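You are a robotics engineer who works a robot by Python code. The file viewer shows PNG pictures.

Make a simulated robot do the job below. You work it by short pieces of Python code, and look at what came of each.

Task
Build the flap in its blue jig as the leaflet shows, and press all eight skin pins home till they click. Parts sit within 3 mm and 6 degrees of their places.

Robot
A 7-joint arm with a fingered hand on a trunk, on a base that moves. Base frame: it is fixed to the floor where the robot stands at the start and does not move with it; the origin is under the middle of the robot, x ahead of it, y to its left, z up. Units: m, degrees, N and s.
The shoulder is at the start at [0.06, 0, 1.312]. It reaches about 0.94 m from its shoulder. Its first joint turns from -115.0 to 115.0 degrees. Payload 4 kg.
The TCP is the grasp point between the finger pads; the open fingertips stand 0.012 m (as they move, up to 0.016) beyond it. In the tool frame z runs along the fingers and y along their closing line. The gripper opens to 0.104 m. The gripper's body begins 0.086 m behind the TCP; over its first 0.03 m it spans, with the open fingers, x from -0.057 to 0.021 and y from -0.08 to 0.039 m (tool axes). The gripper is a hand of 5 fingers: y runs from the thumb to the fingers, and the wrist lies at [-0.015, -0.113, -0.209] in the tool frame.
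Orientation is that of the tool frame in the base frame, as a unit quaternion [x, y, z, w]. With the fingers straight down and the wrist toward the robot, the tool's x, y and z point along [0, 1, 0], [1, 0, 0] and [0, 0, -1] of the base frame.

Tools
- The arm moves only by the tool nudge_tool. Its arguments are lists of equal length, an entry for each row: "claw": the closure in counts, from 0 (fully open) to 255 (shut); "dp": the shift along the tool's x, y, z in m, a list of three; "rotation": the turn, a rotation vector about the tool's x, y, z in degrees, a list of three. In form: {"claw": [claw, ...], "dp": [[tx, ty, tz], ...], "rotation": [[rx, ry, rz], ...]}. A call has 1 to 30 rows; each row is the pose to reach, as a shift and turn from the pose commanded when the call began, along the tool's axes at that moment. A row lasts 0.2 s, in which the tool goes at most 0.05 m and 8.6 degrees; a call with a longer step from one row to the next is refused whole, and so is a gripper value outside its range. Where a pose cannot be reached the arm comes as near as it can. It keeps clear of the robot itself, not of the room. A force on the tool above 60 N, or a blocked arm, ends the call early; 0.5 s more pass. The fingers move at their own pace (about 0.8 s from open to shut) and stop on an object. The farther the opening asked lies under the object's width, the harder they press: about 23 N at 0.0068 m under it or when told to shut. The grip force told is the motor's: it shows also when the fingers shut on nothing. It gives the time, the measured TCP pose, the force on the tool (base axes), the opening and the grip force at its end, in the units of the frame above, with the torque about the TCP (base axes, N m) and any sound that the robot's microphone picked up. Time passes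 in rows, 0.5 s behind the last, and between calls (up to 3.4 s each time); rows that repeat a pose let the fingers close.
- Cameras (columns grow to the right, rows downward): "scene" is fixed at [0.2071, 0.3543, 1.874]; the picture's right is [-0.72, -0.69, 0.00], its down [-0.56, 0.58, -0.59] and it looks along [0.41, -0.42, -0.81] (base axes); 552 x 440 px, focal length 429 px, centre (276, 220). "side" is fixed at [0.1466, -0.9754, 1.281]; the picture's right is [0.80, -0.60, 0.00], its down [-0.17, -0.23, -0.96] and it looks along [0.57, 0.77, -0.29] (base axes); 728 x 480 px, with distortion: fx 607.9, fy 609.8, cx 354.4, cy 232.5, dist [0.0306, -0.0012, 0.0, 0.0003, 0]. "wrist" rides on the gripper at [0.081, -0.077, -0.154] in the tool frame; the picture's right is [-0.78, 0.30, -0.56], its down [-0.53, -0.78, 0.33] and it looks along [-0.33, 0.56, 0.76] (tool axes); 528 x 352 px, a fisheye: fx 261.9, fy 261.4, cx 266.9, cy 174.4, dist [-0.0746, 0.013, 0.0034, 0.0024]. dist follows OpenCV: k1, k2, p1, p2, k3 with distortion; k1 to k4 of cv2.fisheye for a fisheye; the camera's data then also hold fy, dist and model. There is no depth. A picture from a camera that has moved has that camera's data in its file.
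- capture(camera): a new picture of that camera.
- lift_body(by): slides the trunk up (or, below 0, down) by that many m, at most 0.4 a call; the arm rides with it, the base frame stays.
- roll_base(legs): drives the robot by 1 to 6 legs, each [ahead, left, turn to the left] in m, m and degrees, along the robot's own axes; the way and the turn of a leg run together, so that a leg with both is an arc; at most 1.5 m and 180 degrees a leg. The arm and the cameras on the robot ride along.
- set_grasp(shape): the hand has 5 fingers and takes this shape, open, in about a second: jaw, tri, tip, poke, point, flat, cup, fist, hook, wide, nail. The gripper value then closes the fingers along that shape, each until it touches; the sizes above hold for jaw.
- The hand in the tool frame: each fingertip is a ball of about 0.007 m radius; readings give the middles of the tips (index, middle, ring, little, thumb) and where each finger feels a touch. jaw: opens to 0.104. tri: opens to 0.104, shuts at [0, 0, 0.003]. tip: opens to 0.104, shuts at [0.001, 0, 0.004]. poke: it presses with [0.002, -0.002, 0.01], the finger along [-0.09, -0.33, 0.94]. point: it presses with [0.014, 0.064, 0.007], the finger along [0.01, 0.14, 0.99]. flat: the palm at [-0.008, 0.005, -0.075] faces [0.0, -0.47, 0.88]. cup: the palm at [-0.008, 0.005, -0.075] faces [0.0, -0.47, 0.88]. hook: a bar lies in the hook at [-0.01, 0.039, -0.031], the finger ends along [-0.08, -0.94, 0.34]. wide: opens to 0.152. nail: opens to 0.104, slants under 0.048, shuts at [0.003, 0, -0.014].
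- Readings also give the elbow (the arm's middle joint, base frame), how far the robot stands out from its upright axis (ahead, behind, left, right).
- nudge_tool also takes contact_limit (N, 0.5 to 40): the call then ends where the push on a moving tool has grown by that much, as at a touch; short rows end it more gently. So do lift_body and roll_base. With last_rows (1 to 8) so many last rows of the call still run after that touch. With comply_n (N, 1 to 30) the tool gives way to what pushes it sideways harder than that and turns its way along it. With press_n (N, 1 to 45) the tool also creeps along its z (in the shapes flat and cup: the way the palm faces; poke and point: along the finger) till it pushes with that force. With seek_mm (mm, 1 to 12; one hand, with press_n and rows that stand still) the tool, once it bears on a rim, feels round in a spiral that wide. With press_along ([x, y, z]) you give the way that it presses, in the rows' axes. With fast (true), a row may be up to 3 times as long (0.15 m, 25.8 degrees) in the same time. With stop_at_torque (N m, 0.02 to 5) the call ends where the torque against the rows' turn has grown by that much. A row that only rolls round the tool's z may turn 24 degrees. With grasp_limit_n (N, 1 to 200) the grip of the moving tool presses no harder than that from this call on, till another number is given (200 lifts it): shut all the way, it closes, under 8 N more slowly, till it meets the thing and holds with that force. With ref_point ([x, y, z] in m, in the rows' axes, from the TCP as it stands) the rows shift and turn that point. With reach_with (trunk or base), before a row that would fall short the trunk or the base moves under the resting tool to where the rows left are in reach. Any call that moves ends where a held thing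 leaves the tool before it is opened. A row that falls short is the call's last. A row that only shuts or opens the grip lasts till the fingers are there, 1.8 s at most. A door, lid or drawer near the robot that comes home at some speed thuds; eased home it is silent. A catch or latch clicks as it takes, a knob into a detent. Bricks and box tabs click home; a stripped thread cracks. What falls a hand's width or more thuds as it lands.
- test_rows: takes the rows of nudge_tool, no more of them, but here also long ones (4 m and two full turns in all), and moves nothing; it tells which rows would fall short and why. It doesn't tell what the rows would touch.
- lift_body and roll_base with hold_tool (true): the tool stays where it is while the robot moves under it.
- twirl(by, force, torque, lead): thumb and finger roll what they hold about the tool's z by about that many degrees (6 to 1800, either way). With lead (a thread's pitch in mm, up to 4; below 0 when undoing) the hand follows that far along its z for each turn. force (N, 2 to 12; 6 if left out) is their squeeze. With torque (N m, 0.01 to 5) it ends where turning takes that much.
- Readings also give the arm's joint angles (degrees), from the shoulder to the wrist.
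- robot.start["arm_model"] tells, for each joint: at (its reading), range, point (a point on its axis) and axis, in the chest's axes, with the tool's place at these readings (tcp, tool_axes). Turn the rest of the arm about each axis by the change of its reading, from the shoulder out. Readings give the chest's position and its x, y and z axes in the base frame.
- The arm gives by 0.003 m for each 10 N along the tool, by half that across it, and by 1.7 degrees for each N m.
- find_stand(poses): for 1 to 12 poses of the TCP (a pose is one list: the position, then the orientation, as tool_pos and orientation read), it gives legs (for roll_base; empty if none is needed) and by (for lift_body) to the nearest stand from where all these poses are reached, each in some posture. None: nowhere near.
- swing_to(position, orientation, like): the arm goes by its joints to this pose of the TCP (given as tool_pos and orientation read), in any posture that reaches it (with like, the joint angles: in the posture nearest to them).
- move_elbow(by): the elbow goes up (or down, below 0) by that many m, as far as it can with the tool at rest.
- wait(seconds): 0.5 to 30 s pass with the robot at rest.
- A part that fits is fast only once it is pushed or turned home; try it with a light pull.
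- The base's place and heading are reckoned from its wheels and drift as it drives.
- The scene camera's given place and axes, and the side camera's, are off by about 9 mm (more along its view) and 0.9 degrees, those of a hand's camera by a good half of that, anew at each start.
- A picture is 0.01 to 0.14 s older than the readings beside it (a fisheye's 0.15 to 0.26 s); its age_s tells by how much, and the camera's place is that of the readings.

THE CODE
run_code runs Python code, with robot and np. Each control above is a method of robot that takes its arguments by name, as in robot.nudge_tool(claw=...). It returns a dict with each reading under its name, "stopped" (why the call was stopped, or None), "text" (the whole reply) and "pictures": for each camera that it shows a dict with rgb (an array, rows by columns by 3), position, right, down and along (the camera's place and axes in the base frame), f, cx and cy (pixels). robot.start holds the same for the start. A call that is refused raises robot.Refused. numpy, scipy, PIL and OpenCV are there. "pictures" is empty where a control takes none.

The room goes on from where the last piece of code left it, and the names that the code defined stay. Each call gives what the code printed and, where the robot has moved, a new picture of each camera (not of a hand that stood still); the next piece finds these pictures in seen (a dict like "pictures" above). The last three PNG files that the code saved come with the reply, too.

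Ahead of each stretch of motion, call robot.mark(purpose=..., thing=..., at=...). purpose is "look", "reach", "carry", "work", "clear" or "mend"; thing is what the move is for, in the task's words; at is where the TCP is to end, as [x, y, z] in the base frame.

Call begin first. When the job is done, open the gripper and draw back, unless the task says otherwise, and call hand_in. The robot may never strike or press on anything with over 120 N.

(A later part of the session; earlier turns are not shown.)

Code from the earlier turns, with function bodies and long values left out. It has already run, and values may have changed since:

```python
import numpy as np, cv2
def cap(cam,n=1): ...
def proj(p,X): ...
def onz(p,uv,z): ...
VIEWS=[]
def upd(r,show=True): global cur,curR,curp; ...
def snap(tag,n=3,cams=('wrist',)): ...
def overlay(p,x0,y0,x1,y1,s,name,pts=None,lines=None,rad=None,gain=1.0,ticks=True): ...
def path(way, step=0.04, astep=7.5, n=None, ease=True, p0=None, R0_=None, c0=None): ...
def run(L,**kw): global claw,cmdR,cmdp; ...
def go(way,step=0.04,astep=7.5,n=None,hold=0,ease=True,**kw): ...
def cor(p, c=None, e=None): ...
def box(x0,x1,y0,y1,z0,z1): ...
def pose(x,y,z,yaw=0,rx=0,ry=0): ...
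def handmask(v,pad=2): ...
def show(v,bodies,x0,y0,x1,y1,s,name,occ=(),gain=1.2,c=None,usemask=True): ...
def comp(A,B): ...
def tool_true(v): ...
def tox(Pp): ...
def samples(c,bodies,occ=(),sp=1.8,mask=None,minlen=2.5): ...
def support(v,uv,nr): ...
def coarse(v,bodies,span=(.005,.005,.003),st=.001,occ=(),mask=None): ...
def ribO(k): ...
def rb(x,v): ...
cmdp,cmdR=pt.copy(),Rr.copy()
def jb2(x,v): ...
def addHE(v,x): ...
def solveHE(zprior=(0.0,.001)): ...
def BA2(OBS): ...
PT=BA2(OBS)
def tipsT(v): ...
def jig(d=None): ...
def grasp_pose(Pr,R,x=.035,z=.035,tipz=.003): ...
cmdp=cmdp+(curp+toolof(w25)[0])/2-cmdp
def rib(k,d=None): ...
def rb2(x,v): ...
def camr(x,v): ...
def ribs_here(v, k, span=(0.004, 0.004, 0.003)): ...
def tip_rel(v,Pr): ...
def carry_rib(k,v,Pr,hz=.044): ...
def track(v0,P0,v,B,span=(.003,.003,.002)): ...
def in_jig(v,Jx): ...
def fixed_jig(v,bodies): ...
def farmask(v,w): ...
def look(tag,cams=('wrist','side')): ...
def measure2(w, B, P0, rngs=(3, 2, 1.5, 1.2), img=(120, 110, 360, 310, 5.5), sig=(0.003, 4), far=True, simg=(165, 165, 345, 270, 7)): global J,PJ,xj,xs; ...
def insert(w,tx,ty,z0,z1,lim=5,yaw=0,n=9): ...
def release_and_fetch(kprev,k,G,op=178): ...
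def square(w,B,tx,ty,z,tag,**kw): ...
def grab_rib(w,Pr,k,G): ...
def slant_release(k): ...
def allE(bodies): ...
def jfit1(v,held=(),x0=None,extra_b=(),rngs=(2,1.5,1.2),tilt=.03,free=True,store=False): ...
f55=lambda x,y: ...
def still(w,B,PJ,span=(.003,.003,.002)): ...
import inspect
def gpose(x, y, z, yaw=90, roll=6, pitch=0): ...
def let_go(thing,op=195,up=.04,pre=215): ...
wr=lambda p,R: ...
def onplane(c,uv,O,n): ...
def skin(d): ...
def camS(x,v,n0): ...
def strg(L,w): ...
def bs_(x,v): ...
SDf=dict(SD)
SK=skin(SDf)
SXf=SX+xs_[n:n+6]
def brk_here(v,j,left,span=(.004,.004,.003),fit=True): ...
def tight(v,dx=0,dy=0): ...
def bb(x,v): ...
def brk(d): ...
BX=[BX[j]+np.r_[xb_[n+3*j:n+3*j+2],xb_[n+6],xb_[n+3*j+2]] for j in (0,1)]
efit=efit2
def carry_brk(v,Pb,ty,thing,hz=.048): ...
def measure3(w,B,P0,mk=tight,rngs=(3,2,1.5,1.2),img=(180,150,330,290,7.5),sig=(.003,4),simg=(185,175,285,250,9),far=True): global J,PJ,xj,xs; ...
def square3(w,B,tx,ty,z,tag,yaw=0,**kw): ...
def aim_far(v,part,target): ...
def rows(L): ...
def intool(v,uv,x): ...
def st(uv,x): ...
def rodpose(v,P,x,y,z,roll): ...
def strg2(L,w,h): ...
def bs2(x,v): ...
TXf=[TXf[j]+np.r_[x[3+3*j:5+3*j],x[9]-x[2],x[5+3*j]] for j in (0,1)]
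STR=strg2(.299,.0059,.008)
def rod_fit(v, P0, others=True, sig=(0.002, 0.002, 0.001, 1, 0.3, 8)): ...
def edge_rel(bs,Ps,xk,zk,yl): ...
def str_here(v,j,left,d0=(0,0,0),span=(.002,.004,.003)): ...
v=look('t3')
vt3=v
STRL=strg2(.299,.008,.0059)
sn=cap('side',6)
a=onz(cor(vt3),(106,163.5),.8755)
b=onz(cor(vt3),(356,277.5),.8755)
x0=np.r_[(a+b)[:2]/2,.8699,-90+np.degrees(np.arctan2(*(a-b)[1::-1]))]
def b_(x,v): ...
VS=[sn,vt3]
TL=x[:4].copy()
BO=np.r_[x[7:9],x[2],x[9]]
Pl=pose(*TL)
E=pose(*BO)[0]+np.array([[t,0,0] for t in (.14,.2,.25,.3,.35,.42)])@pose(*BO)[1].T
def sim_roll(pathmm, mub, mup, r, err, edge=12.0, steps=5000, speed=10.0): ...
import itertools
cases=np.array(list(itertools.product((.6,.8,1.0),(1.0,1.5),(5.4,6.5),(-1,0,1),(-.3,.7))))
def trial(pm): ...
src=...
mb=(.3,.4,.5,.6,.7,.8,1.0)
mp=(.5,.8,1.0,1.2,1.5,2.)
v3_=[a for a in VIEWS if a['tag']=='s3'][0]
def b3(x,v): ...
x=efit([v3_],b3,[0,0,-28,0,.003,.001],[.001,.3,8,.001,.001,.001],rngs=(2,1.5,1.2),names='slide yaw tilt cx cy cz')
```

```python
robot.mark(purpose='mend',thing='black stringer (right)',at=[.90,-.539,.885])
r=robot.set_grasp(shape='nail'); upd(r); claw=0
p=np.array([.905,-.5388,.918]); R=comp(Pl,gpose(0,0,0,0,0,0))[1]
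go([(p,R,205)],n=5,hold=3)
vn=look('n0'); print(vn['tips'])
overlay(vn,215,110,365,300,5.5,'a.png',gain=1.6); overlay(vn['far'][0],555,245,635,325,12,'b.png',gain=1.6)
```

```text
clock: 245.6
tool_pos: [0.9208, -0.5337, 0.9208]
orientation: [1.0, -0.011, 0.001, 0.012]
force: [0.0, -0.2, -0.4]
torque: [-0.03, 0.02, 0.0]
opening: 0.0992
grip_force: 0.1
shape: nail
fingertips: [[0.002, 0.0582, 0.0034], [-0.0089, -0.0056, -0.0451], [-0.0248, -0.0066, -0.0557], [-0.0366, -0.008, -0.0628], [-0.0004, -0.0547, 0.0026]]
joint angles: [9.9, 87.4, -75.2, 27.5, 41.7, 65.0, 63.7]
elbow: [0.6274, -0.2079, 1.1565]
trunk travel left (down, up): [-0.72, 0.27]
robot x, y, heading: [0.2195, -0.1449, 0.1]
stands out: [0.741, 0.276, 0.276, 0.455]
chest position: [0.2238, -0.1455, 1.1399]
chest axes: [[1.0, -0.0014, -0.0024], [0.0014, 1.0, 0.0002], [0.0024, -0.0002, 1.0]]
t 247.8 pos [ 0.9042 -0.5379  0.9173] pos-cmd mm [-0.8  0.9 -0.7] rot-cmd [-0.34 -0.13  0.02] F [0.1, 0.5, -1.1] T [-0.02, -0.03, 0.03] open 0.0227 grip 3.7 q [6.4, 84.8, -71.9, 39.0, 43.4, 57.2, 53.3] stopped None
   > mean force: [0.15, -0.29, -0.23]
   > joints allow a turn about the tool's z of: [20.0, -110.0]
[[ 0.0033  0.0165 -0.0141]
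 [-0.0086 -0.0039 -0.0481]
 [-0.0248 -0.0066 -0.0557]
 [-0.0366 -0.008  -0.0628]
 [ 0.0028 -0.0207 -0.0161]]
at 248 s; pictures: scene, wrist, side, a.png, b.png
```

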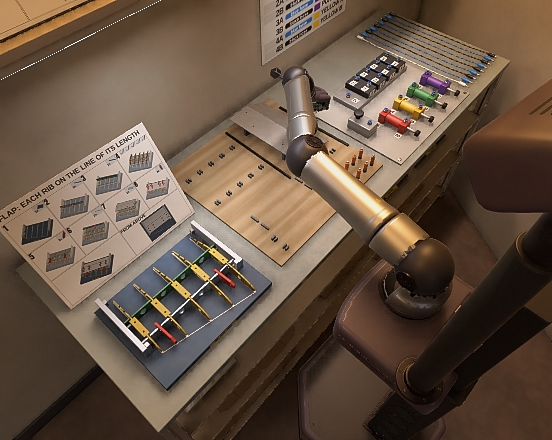

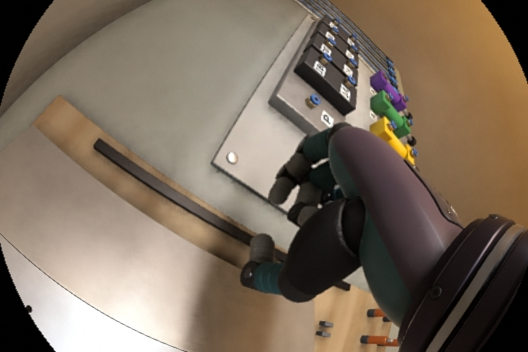

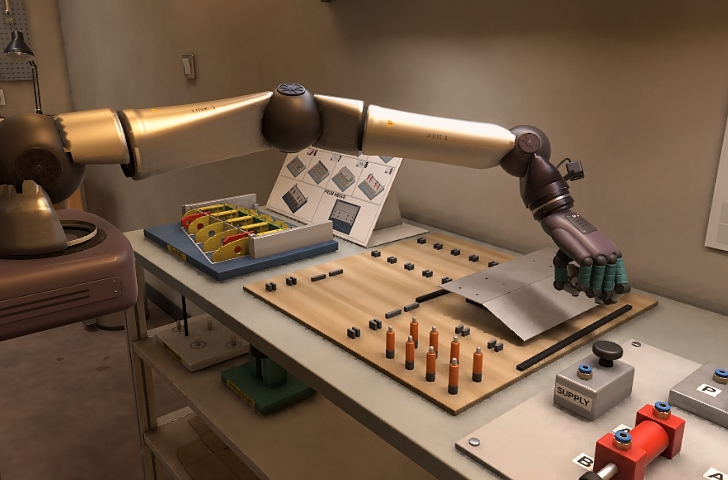

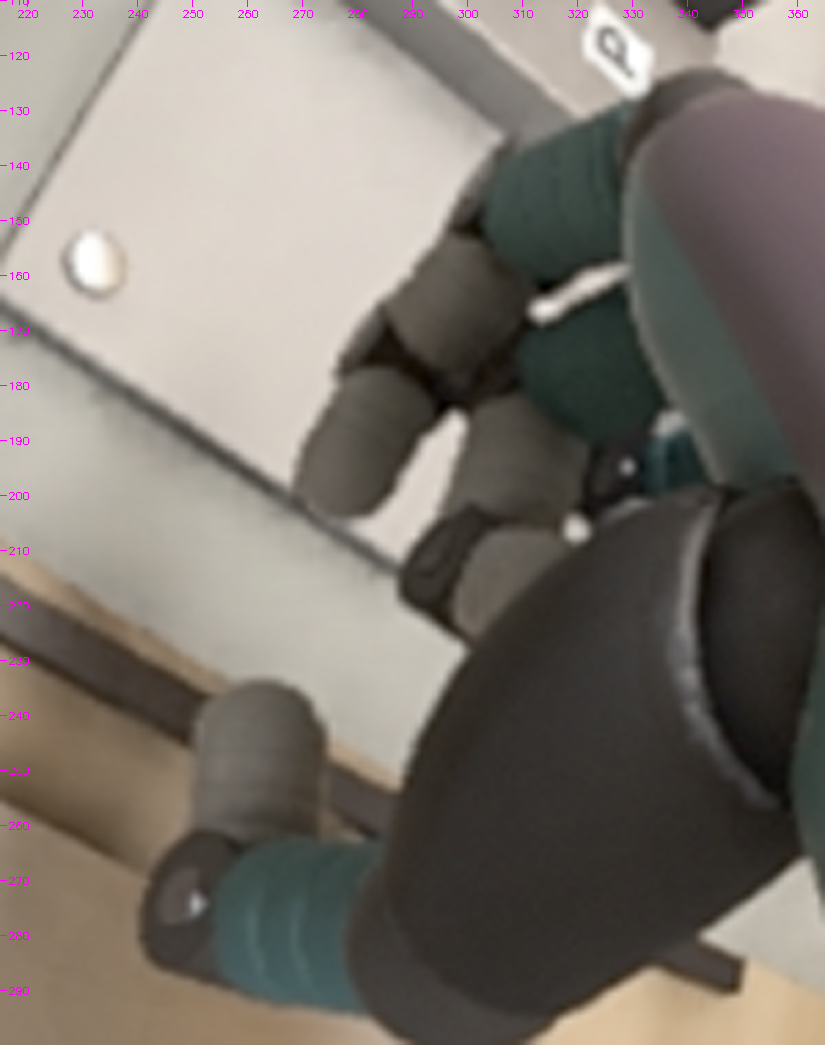

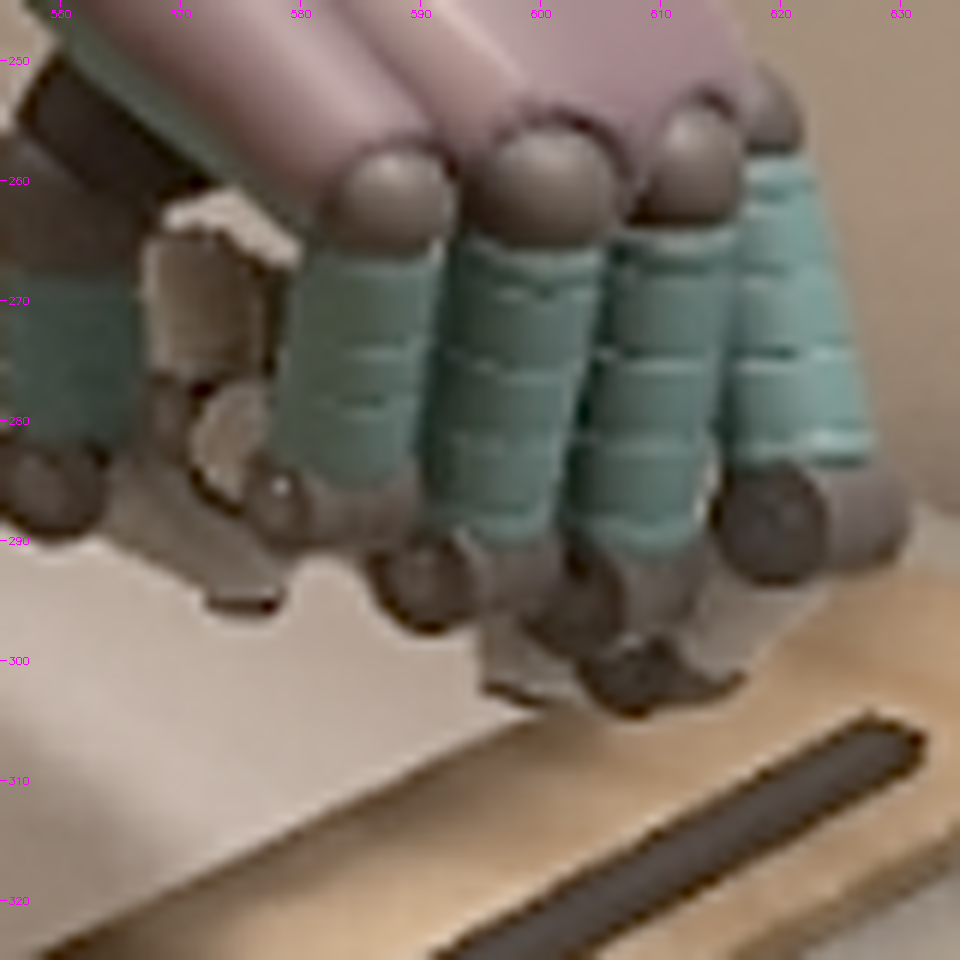

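```python
T=tool_true(vn); c=cor(vn['far'][0])
print(proj(c,T[0]+vn['tips']@T[1].T).round(1), proj(cor(vn),T[0]+vn['tips']@T[1].T).round(1))
for nm,uv,x_ in [('th IP disc',(559.3,285.3),-.005),('th nail',(575.5,295.6),.003),('th nail end',(578.3,295),.005),('ix nail end',(595.2,302),0),('ix DIP disc',(607,300.5),-.003),('ix PIP disc',(619.2,288.5),-.001),('mid PIP disc',(602.5,294.7),-.018),('ring PIP disc',(590,293.3),-.037)]:
    print(nm,st(uv,x_))
print('wrist', [intool(vn,(248.5,273),x_) for x_ in (.010,.012,.014)])
f=vn['far'][0]; overlay(c,545,255,635,320,12,'b.png',gain=1.8,pts=T[0]+vn['tips']@T[1].T) if False else None
c2=dict(c); overlay(c2,545,255,635,320,12,'b.png',gain=1.8,pts=T[0]+vn['tips']@T[1].T)
```

```text
[[600.8 298.3]
 [585.4 273.8]
 [578.  270.9]
 [573.  267.8]
 [576.6 289.5]] [[276.1 195.7]
 [316.2 218.4]
 [342.7 231.4]
 [363.  239. ]
 [262.2 243.6]]
th IP disc [ -5.  -44.  -17.6]
th nail [  3.  -21.4  -6.2]
th nail end [  5.  -18.2  -7.6]
ix nail end [-0.  10.8 -7.4]
ix DIP disc [ -3.   28.8 -16.4]
ix PIP disc [ -1.   42.6 -38.1]
mid PIP disc [-18.   28.9 -29.3]
ring PIP disc [-37.   20.7 -34. ]
wrist [array([ 10. , -44.4, -25.6]), array([ 12. , -45.3, -29.5]), array([ 14. , -46.2, -33.3])]
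at 248 s; pictures: b.png
```

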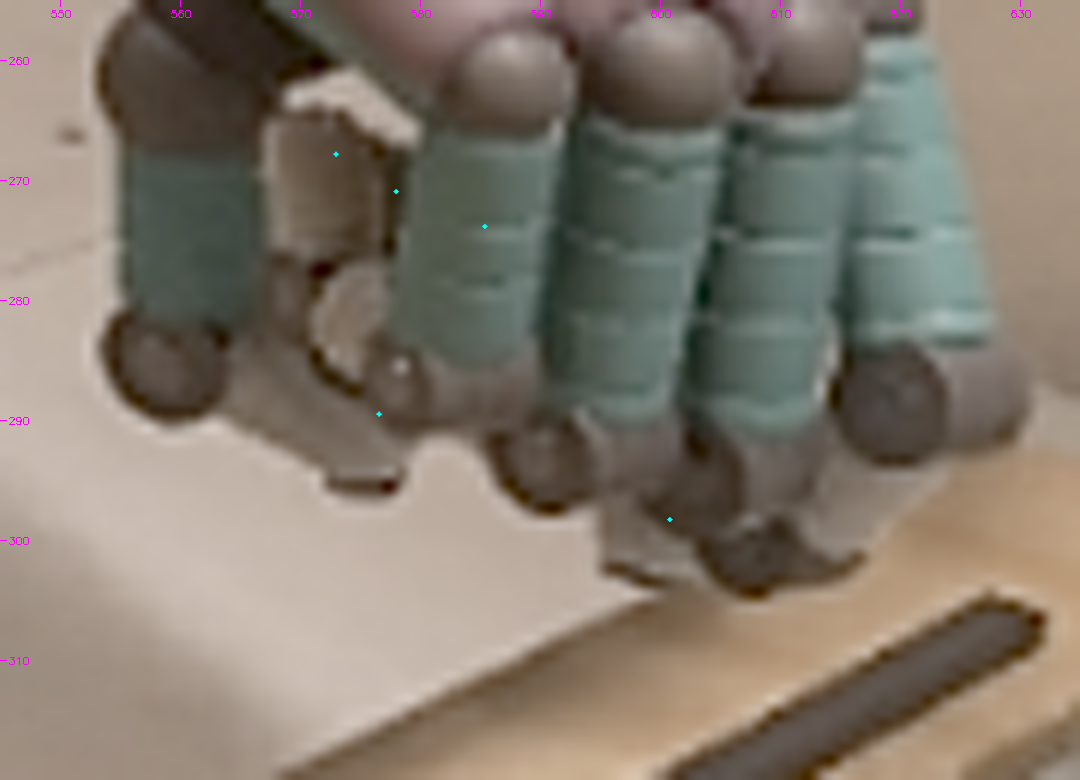

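```python
robot.mark(purpose='mend',thing='black stringer (right)',at=[.8956,-.5394,.882])
r=robot.set_grasp(shape='tri'); upd(r); claw=0
STRS={'up':STR,'flat':STRL}
def rod_here(v,B,X,extra=(),d0=(0,0,0),sig=(.0008,.0008,.5),span=(.002,.004,.003),skin=True):
    def b(x,v): return [(B,pose(*(X+np.r_[x[:3],0]+np.r_[x[3:5],0,x[5]])))]+([(SK,pose(*(SXf+np.r_[x[:3],0,0,0]+np.r_[x[6:9],x[9],0,0])))] if skin else [])+[(Bx,(q[0]+x[:3],q[1])) for Bx,q in extra]
    d=np.array(d0)+coarse(v,b(np.r_[d0,np.zeros(7)],v),span=span); d[0]=d0[0]
    x=efit([v],b,np.r_[d,np.zeros(7)],[.0015]*3+list(sig)+[.0005]*3+[.2],rngs=(4,3,2,1.5,1.2))
    print('shift',np.round(x[:5]*1e3,1),np.round(x[5],2),'skin',np.round(x[6:9]*1e3,1),np.round(x[9],2)); v['fit']=x; return b(x,v)[0][1],b(x,v)
p,R=comp(Pl,gpose(.0005,-.002,.023,0,3,0))
L=path([(p,R,220)],n=6); L=[(a,b,c) for (a,b,_),c in zip(L,(60,140,200,220,220,220))]
L=[L[0],L[0]]+L[1:]; L[1]=(L[1][0],L[1][1],130); L[2]=(L[2][0],L[2][1],200); L[3]=(L[3][0],L[3][1],220)
run(L+[L[-1]]*3)
v=snap('u0'); Ps,bs=rod_here(v,STRL,TL); tip_rel(v,Ps)
show(v,bs,60,100,390,320,3.5,'a.png',gain=1.5)
```

```text
clock: 248.7
tool_pos: [0.9042, -0.538, 0.9172]
orientation: [0.999, 0.032, 0.001, 0.002]
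force: [0.0, -0.2, 0.8]
torque: [0.02, 0.01, -0.01]
opening: 0.0976
grip_force: 0.0
shape: tri
fingertips: [[0.0058, 0.055, 0.0033], [-0.0091, 0.0561, 0.0056], [-0.0248, -0.0066, -0.0557], [-0.0358, -0.0082, -0.0616], [0.0007, -0.0564, 0.003]]
joint angles: [6.4, 84.9, -71.9, 39.0, 43.4, 57.2, 53.4]
elbow: [0.6273, -0.1848, 1.1703]
trunk travel left (down, up): [-0.72, 0.27]
robot x, y, heading: [0.2195, -0.1449, 0.1]
stands out: [0.718, 0.276, 0.276, 0.467]
chest position: [0.2238, -0.1455, 1.1399]
chest axes: [[1.0, -0.0014, -0.0023], [0.0014, 1.0, 0.0002], [0.0023, -0.0002, 1.0]]
t 251.9 pos [ 0.8925 -0.5411  0.8908] pos-cmd mm [-1.2 -1.1 -1.4] rot-cmd [ 0.13 -0.02 -0.21] F [-0.3, 0.2, 0.6] T [0.0, 0.0, 0.02] open 0.0132 grip 0.2 q [3.6, 86.9, -71.9, 44.4, 43.0, 51.7, 54.0] stopped None
   > mean force: [0.27, -0.31, 0.08]
   > joints allow a turn about the tool's z of: [20.0, -120.0]
n, mad: [(511, 0.14)]
shift [ 0.4  1.1  1.  -1.6 -0.2] 0.03 skin [0.7 0.1 0.1] 0.1
tips in part frame mm [[14.7, 8.7, 17.5], [15.8, -9.4, 17.9], [-14.4, -0.6, 17.0]]
at 252 s; pictures: scene, wrist, side, a.png
```

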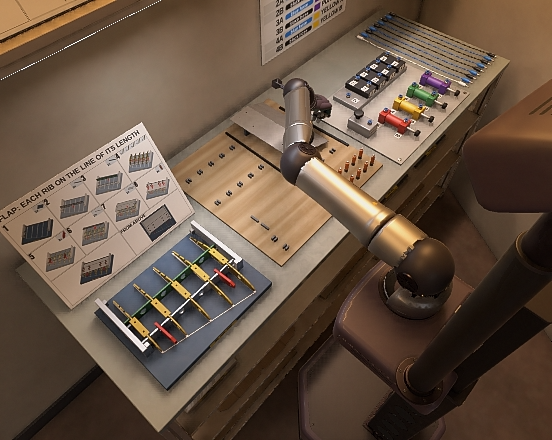

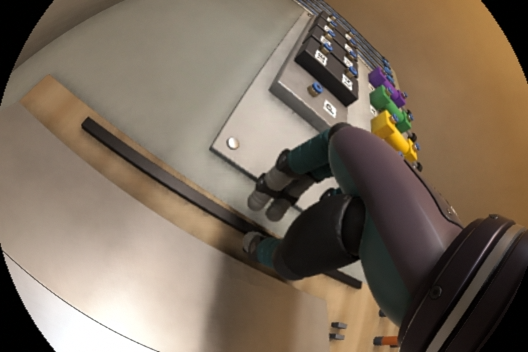

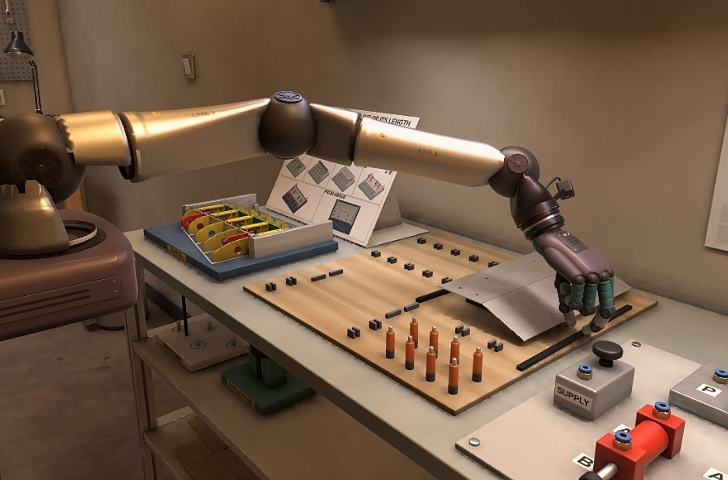

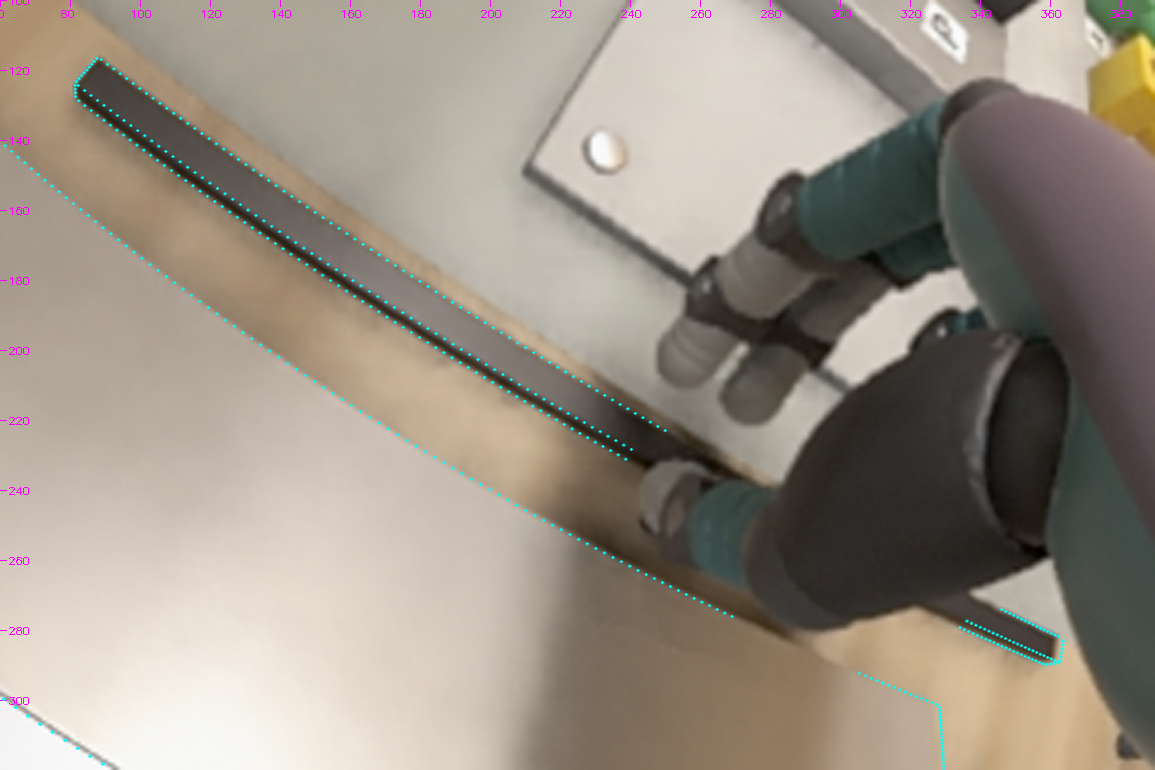

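```python
p0=cmdp+[0,.0004,0]
L=[(p0-[0,0,z],cmdR,220) for z in (.003,.006,.008,.0095,.011,.0125,.014)]
r=run(L,contact_limit=1.8)
run([(cmdp,cmdR,232)]+[(cmdp,cmdR,255)]*7,grasp_limit_n=4.5)
v=snap('u1'); Ps,bs=rod_here(v,STRL,TL); tip_rel(v,Ps); print(v['tips'])
show(v,bs,60,100,390,320,3.5,'a.png',gain=1.5)
```

```text
t 253.8 pos [ 0.8932 -0.5411  0.8822] pos-cmd mm [0. 0. 0.] rot-cmd [ 0.24  0.1  -0.09] F [0.3, -0.5, 0.2] T [0.0, -0.02, 0.0] open 0.0132 grip 0.1 q [3.8, 87.6, -71.5, 44.3, 42.9, 51.1, 54.5] stopped stopped in row 7: the force on the tool changed by as much as was asked; the commanded pose now lies on the row's line, as far along as the tool got
   > joints allow a turn about the tool's z of: [20.0, -120.0]
   > stopped in row 7: the force on the tool changed by as much as was asked; the commanded pose now lies on the row's line, as far along as the tool got
t 256.1 pos [ 0.8922 -0.5395  0.8832] pos-cmd mm [-1.   1.6  1. ] rot-cmd [ 0.13 -0.02 -0.09] F [0.3, 0.1, 3.9] T [0.02, 0.01, 0.02] open 0.0025 grip 4.7 q [3.7, 87.5, -71.6, 44.3, 42.9, 51.0, 54.4] stopped None
   > mean force: [0.09, -0.05, 1.89]
   > touch: [-, [-0.0077, 0.003, 0.0093], -, -, [0.002, -0.0043, 0.0077]]
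   > joints allow a turn about the tool's z of: [20.0, -120.0]
n, mad: [(481, 0.13)]
shift [ 0.1 -1.3  0.2 -1.5  0.3] 0.52 skin [ 0.6 -0.2  0. ] 0.13
tips in part frame mm [[6.1, 5.9, 11.8], [7.2, -11.1, 11.1], [-4.0, -0.3, 13.0]]
[[ 0.0078  0.0042  0.003 ]
 [-0.0092  0.0054  0.0037]
 [-0.0251 -0.0053 -0.0622]
 [-0.0374 -0.0057 -0.068 ]
 [ 0.0015 -0.0058  0.0013]]
at 256 s; pictures: scene, wrist, side, a.png
```

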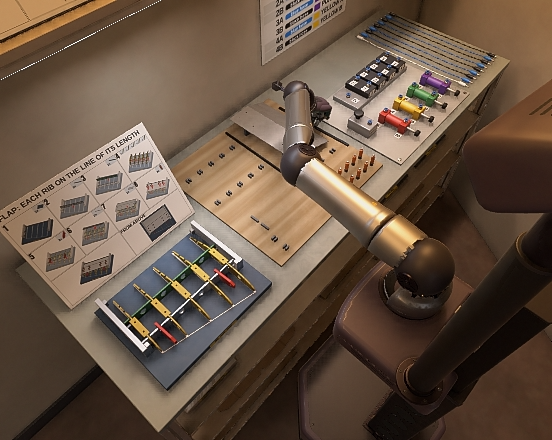

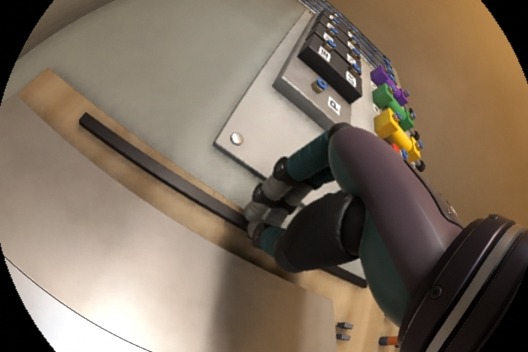

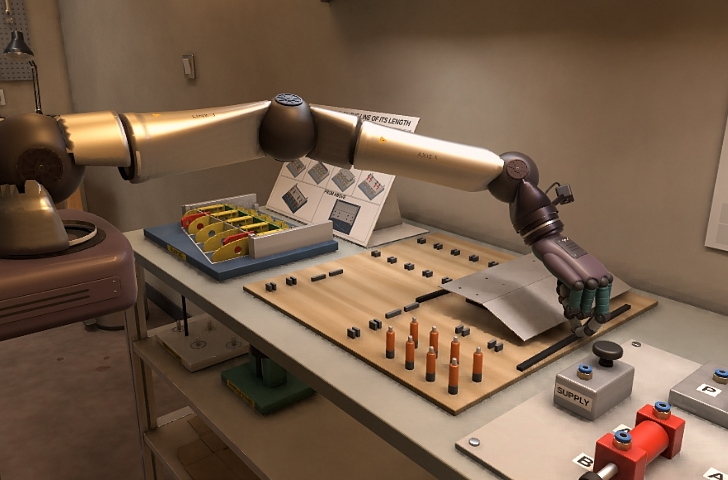

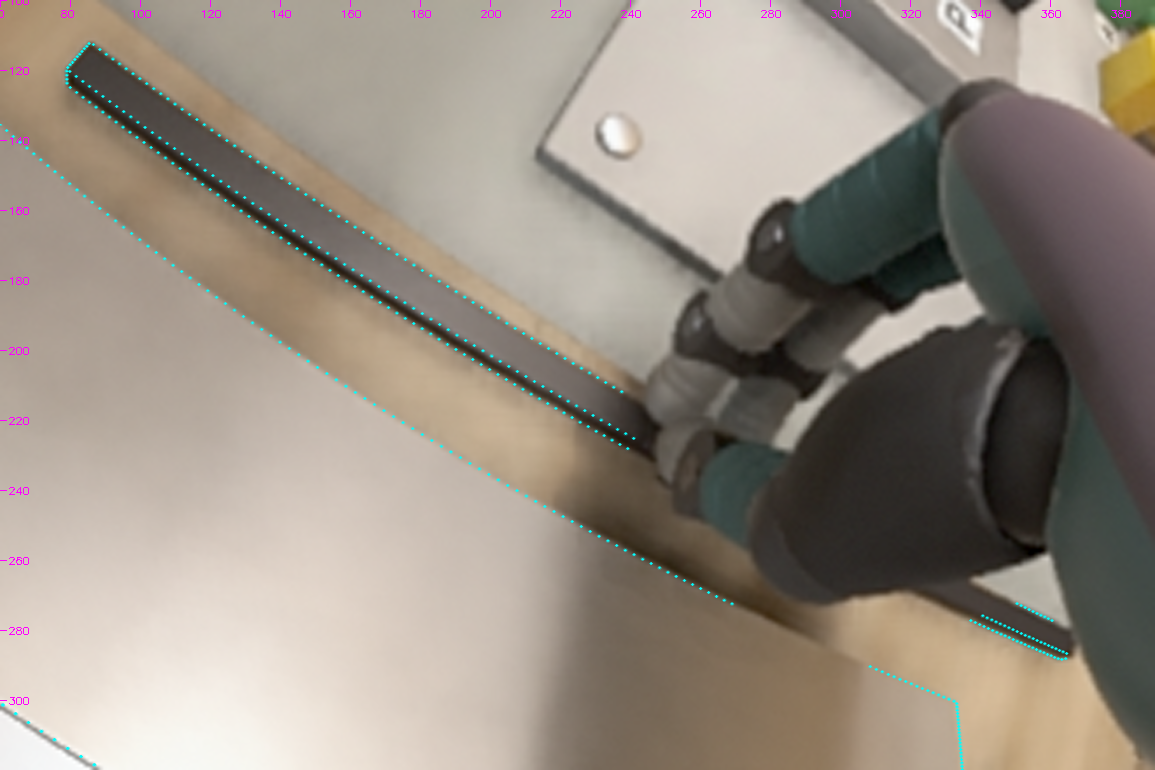

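```python
robot.mark(purpose='mend',thing='black stringer (right)',at=[.747,-.545,.882])
ax=pose(0,0,0,2.6)[1][:,0]; p0=cmdp.copy(); x_before=v['fit'].copy()
run([(p0-ax*d-[0,0,.0005],cmdR,255) for d in (.002,.006,.010,.012,.012)])
v=snap('u2')
def rod_slid(v,B,X,rng=(-.02,.004),**kw):
    best=None; mk=handmask(v)
    d0=coarse(v,[(SK,pose(*SXf))],span=(.003,.003,.003))
    for s_ in np.arange(rng[0],rng[1],.001):
        q=pose(*X); q=(q[0]+d0+q[1][:,1]*s_,q[1]); E=np.array([[0,-.1495,.003],[0,.1495,.003]])@q[1].T+q[0]
        ix,t,Xs,uv,nr=samples(cor(v),[(B,q)],(),sp=1.,mask=mk,minlen=1); k=abs((Xs-q[0])@q[1][:,1])>.1494
        if k.sum()<3: continue
        sc_=support(v,uv[k],nr[k])
        if best is None or sc_>best[0]: best=(sc_,s_)
    print('slid',best); X2=X.copy(); X2[:3]+=pose(*X)[1][:,1]*best[1]
    return rod_here(v,B,X2,d0=d0,**kw)
Ps,bs=rod_slid(v,STRL,TL+[-.0015,0,0,.5]); tip_rel(v,Ps); print(tox(Ps))
show(v,bs,60,100,390,320,3.5,'a.png',gain=1.5)
```

```text
t 257.3 pos [ 0.8822 -0.5401  0.8845] pos-cmd mm [1.  1.5 2.8] rot-cmd [ 0.03 -0.24  0.14] F [2.4, -0.6, 4.8] T [0.01, -0.02, 0.01] open 0.0025 grip 5.2 q [2.3, 86.6, -70.8, 48.4, 43.2, 48.8, 52.5] stopped None
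   > touch: [-, [-0.008, 0.0026, 0.0095], -, -, [0.0027, -0.0044, 0.0067]]
   > joints allow a turn about the tool's z of: [30.0, -120.0]
slid (np.float64(7.482214186548803), np.float64(1.734723475976807e-17))
n, mad: [(499, 0.13)]
shift [-2.6  0.2 -0.1 -0.5  0.5] -0.02 skin [ 0.3 -0.2 -0.1] 0.09
tips in part frame mm [[5.8, -2.3, 11.8], [6.9, -19.3, 11.1], [-3.4, -9.3, 13.4]]
[  0.891   -0.5386   0.8691 -85.8718   0.       0.    ]
at 257 s; pictures: scene, wrist, side, a.png
```

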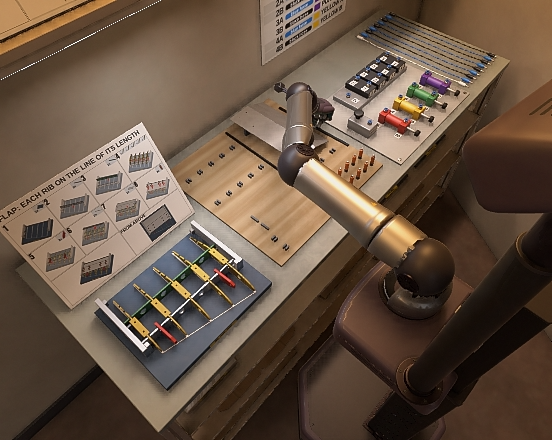

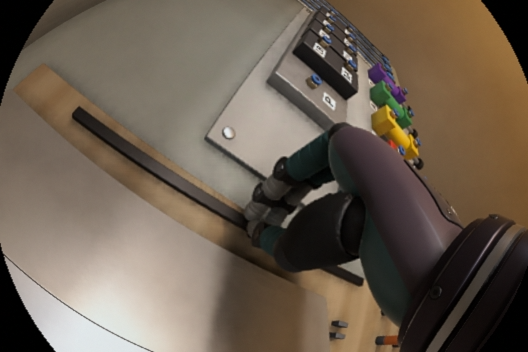

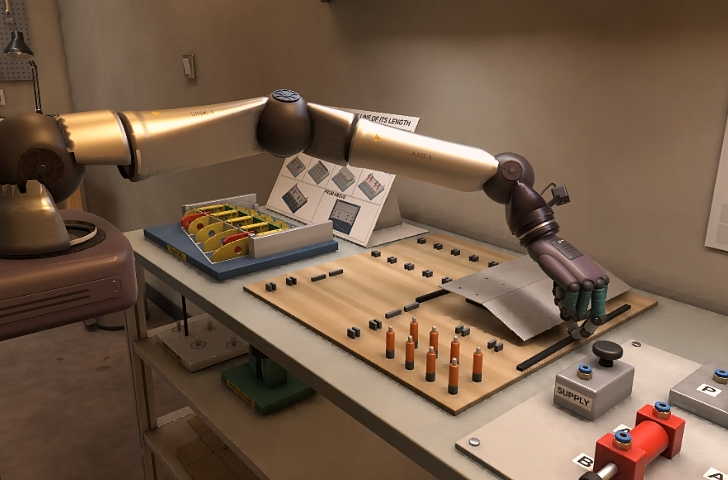

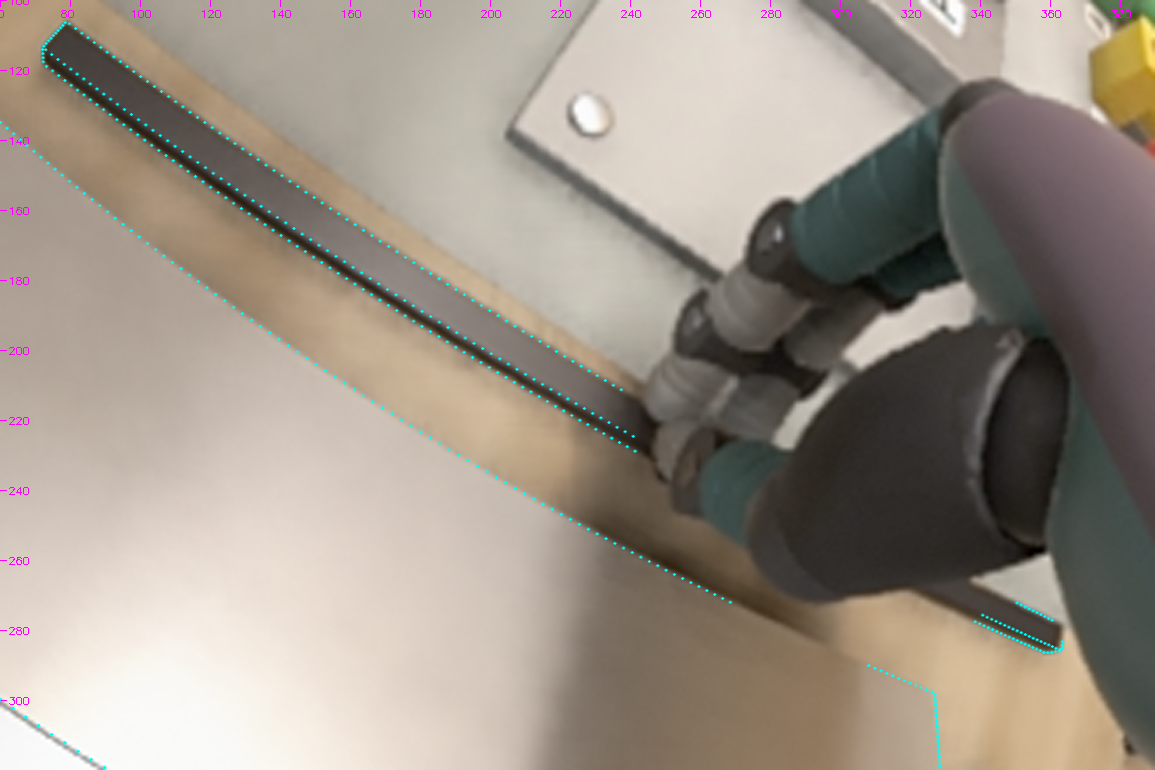

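```python
TL=TL+[-.0018,.0005,0,.5]
Q=tip_rel(v,Ps); p0=curp.copy()
lat=Ps[1][:,0]*(-.0012-(Q[0,0]+Q[1,0]+2*Q[2,0])/4); print(lat)
R=comp(Ps,gpose(0,0,0,0,2.0,0))[1]@tool_true(v)[1].T@cmdR
run([(p0+[0,0,.002],R,240),(p0+lat+[0,0,.002],R,229),(p0+lat+[0,0,.002],R,229),(p0+lat+[0,0,.001],R,229),(p0+lat+[0,0,.001],R,229)])
v=snap('u3'); Ps,bs=rod_here(v,STRL,TL); tip_rel(v,Ps); print(v['tips'])
```

```text
tips in part frame mm [[5.8, -2.3, 11.8], [6.9, -19.3, 11.1], [-3.4, -9.3, 13.4]]
[-0.0002  0.0027  0.    ]
t 258.6 pos [ 0.8813 -0.5353  0.886 ] pos-cmd mm [-0.7  2.1  0.5] rot-cmd [ 0.09  0.09 -0.39] F [-0.6, 0.1, 0.3] T [0.01, 0.01, 0.01] open 0.0084 grip 0.1 q [2.2, 85.9, -70.2, 48.6, 43.1, 49.8, 51.9] stopped None
   > joints allow a turn about the tool's z of: [30.0, -120.0]
n, mad: [(498, 0.12)]
shift [ 1.1  0.2  1.9 -1.7  0.7] -0.1 skin [ 0.8 -0.2  0.4] 0.03
tips in part frame mm [[9.9, -4.3, 11.1], [9.8, -21.3, 11.2], [-14.6, -12.5, 11.7]]
[[ 0.0078  0.0118  0.0043]
 [-0.0092  0.0118  0.0043]
 [-0.0252 -0.0067 -0.0559]
 [-0.036  -0.0079 -0.0617]
 [-0.0005 -0.0126  0.0029]]
at 259 s; pictures: scene, wrist, side
```

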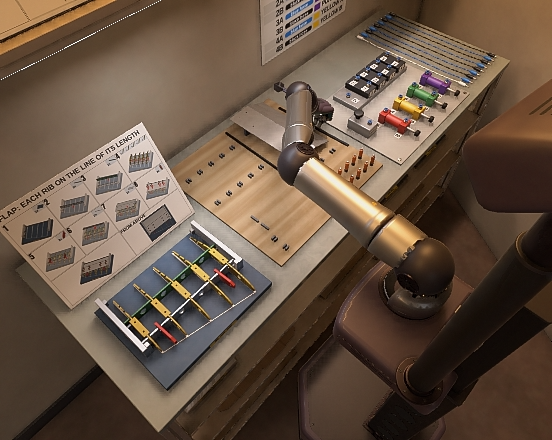

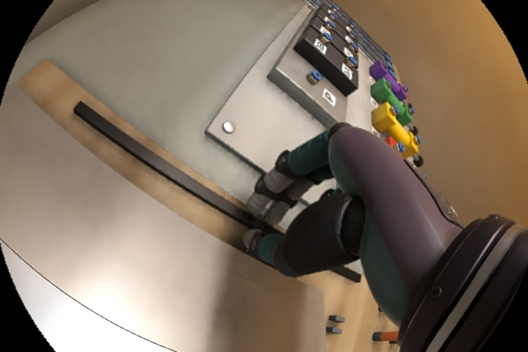

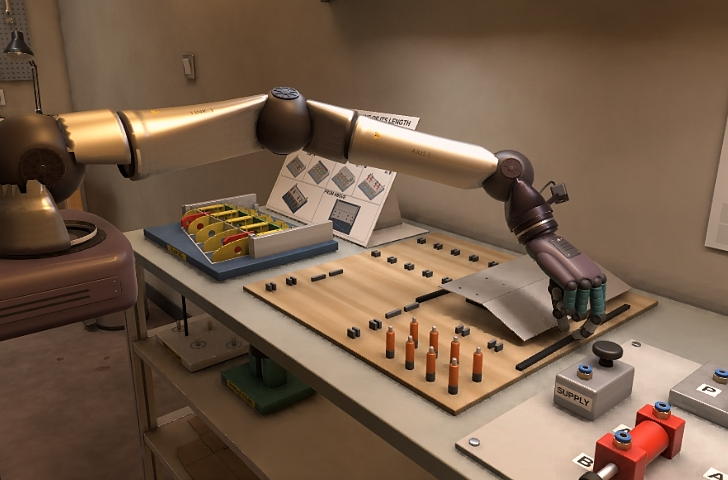

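```python
p0=cmdp+[0,-.0008,0]
r=run([(p0,cmdR,229)]*6,press_n=5)
r=run([(cmdp,cmdR,255)]*8,press_n=5,grasp_limit_n=3)
v=snap('u4'); Ps,bs=rod_here(v,STRL,TL); tip_rel(v,Ps); print(v['tips'])
show(v,bs,190,160,330,280,7,'a.png',gain=1.5)
```

```text
t 260.2 pos [ 0.8814 -0.5362  0.8808] pos-cmd mm [0. 0. 0.] rot-cmd [ 0.21  0.1  -0.28] F [-0.2, -0.2, 4.2] T [0.08, -0.01, 0.0] open 0.0121 grip 0.0 q [2.6, 86.4, -70.0, 48.1, 43.1, 49.6, 52.1] stopped None
   > mean force: [-0.37, 0.31, 3.77]
   > touch: [-, -, -, -, [0.003, -0.0157, 0.0118]]
   > joints allow a turn about the tool's z of: [30.0, -120.0]
t 262.2 pos [ 0.8813 -0.5365  0.8831] pos-cmd mm [0. 0. 0.] rot-cmd [ 0.09  0.09 -0.39] F [-0.8, 0.2, 5.2] T [0.03, 0.03, 0.03] open 0.0031 grip 2.9 q [2.5, 86.3, -70.0, 48.2, 43.0, 49.5, 52.2] stopped None
   > mean force: [-0.34, 0.38, 5.1]
   > touch: [[0.0075, 0.002, 0.0068], [-0.0094, 0.0031, 0.0067], -, -, [0.0002, -0.0094, 0.0097]]
   > joints allow a turn about the tool's z of: [30.0, -120.0]
n, mad: [(304, 0.08)]
shift [ 1.6  0.3  0.4 -0.  -2.1] 0.89 skin [ 0.2  0.7 -0.4] 0.08
tips in part frame mm [[2.4, -5.2, 6.7], [1.8, -23.2, 6.9], [-16.4, -14.0, 6.7]]
[[ 0.0093  0.0073  0.0037]
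 [-0.0087  0.0071  0.0036]
 [-0.0249 -0.0065 -0.0611]
 [-0.037  -0.0071 -0.0662]
 [ 0.0001 -0.0113  0.0031]]
at 262 s; pictures: scene, wrist, side, a.png
```

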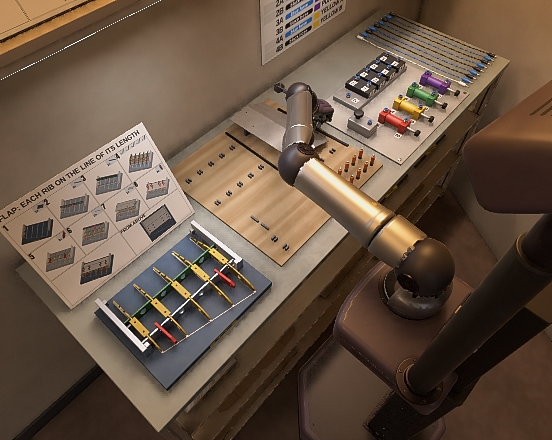

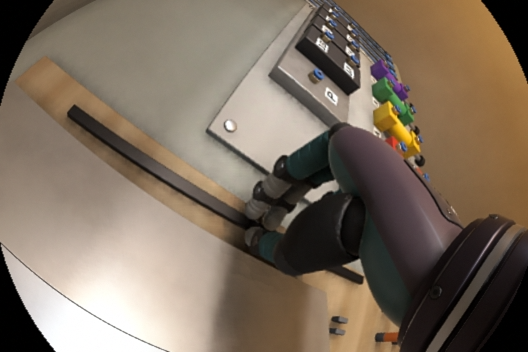

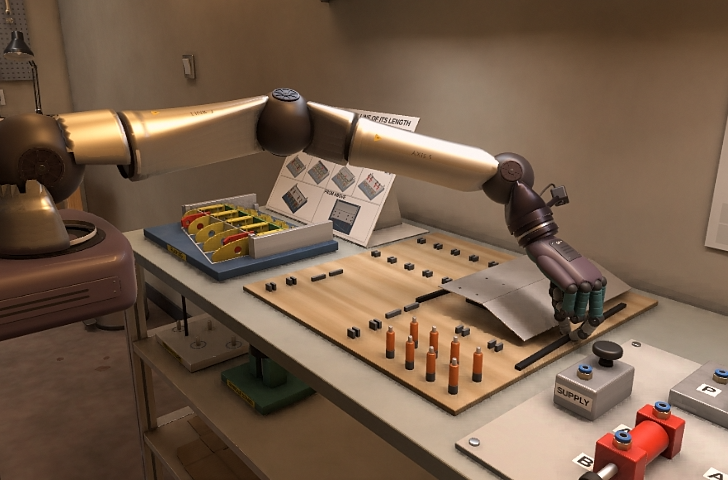

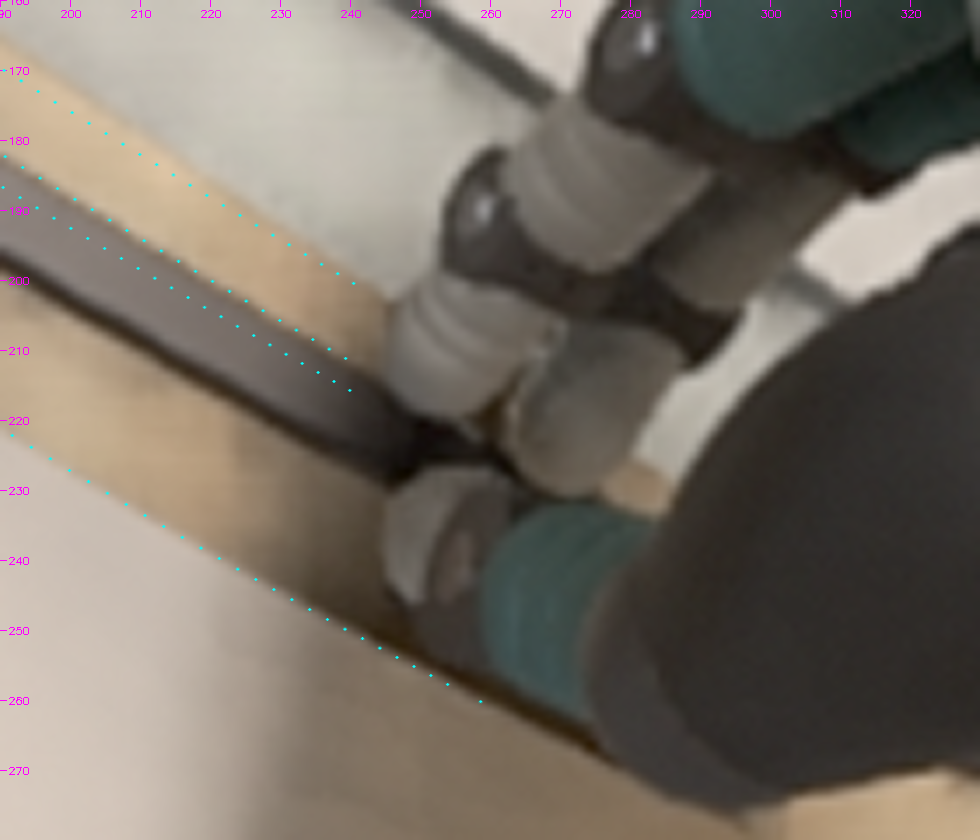

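```python
ax=pose(0,0,0,2.0)[1][:,0]; p0=cmdp.copy()
r=run([(p0-ax*d,cmdR,255) for d in (.003,.009,.017,.025,.031,.035,.035)],press_n=4.5)
v=snap('u5'); print(v['tips'])
def ends(v,ua,ub,z=.8745):
    a=onz(cor(v),ua,z); b=onz(cor(v),ub,z); print(a,b,np.linalg.norm(a-b)); return np.r_[(a+b)[:2]/2,.8692,-90+np.degrees(np.arctan2(*(a-b)[1::-1]))]
X=TL+np.r_[-ax*.035,0]
show(v,[(STRL,pose(*X)),(SK,pose(*SXf))],30,80,420,340,3,'a.png',gain=1.5)
```

```text
t 264.0 pos [ 0.8473 -0.5364  0.8825] pos-cmd mm [0. 0. 0.] rot-cmd [-0.13 -0.26 -0.15] F [2.1, 0.0, 5.0] T [0.0, 0.02, 0.0] open 0.0017 grip 2.9 q [-0.8, 83.2, -67.6, 59.5, 44.1, 43.2, 46.6] stopped None
   > touch: [[0.0099, 0.0034, 0.0062], [-0.0086, 0.0027, 0.0072], -, -, [0.0007, -0.0073, 0.0082]]
   > joints allow a turn about the tool's z of: [40.0, -130.0]
[[ 0.0093  0.0073  0.0037]
 [-0.0083  0.0068  0.0037]
 [-0.0249 -0.0065 -0.0611]
 [-0.037  -0.0071 -0.0662]
 [ 0.0001 -0.0113  0.0031]]
at 264 s; pictures: scene, wrist, side, a.png
```

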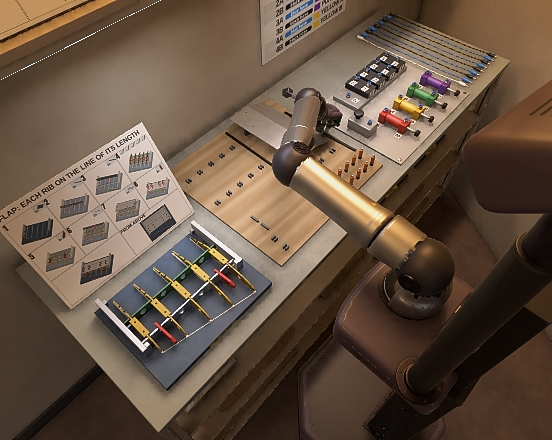

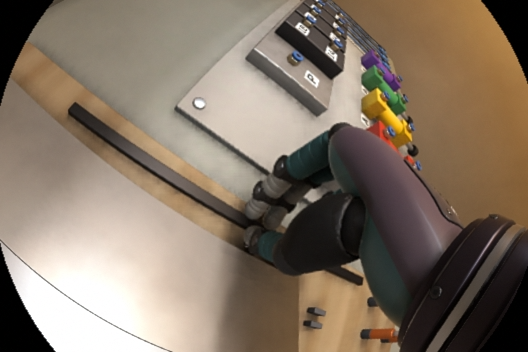

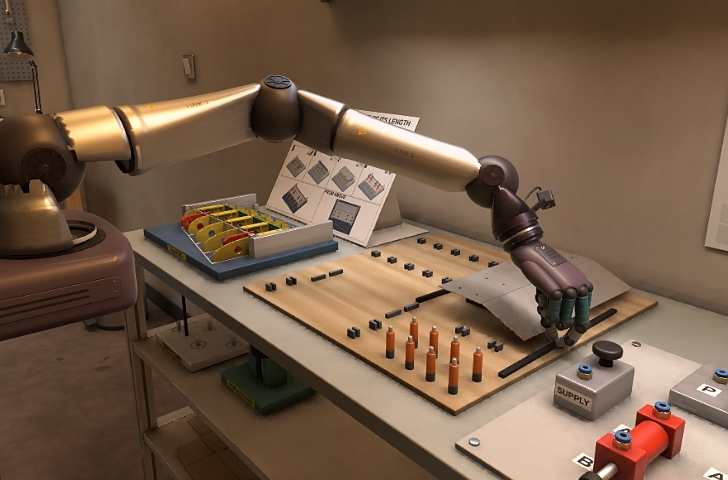

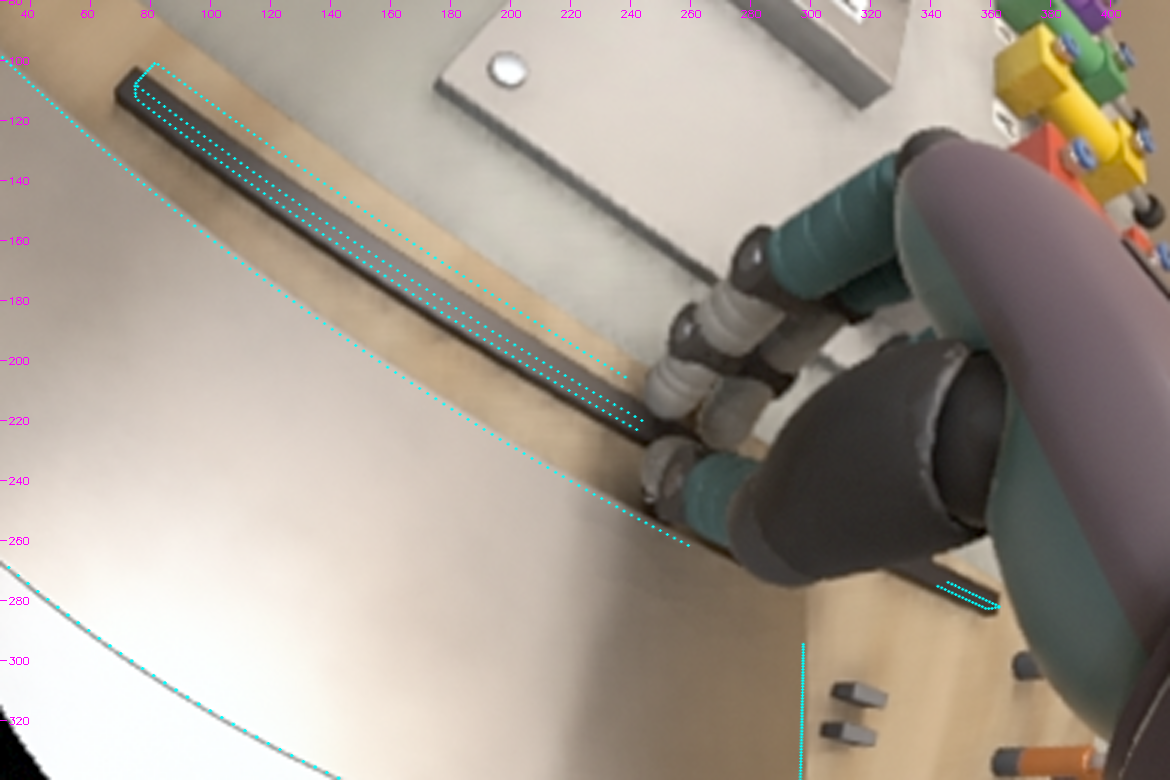

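```python
X=ends(v,(72.5,106),(361.5,281))
Ps,bs=rod_here(v,STRL,X,span=(.0,.001,.001),sig=(.002,.002,.7)); tip_rel(v,Ps); TL=tox(Ps)[:4]-np.r_[v['fit'][:3],0]; print(TL)
Pl=pose(*TL)
def around(Pl):
    E=pose(*BO)[0]+np.array([[t,0,0] for t in (0,.07,.14,.25,.35)])@pose(*BO)[1].T; print('board edge',np.round((E-Pl[0])@Pl[1]*1e3,1)[:,:2].tolist())
    print('pins',[np.round((PT[k]-Pl[0])@Pl[1]*1e3,1)[:2].tolist() for k in ('p4','p8')],'clip',np.round((comp(pose(*BX[1]),pose(-.0145,-.0085,0))[0]-Pl[0])@Pl[1]*1e3,1)[:2])
around(Pl)
```

```text
[ 1.0109 -0.5255  0.8745] [ 0.7123 -0.5474  0.8745] 0.2993517357557315
n, mad: [(503, 0.12)]
shift [-0.1 -0.2  1.9 -0.2  1.3] 0.14 skin [-0.  -0.1 -0.3] 0.05
tips in part frame mm [[9.5, -4.7, 8.7], [8.9, -22.3, 8.7], [-9.2, -13.8, 8.7]]
[  0.8614  -0.5351   0.8692 -85.6661]
board edge [[9.9, -250.2], [12.1, -180.3], [14.2, -110.3], [17.6, -0.4], [20.7, 99.6]]
pins [[-18.8, -220.7], [-17.5, -176.4]] clip [-43.3 -87.3]
at 264 s; pictures: none, as the robot has not moved
```

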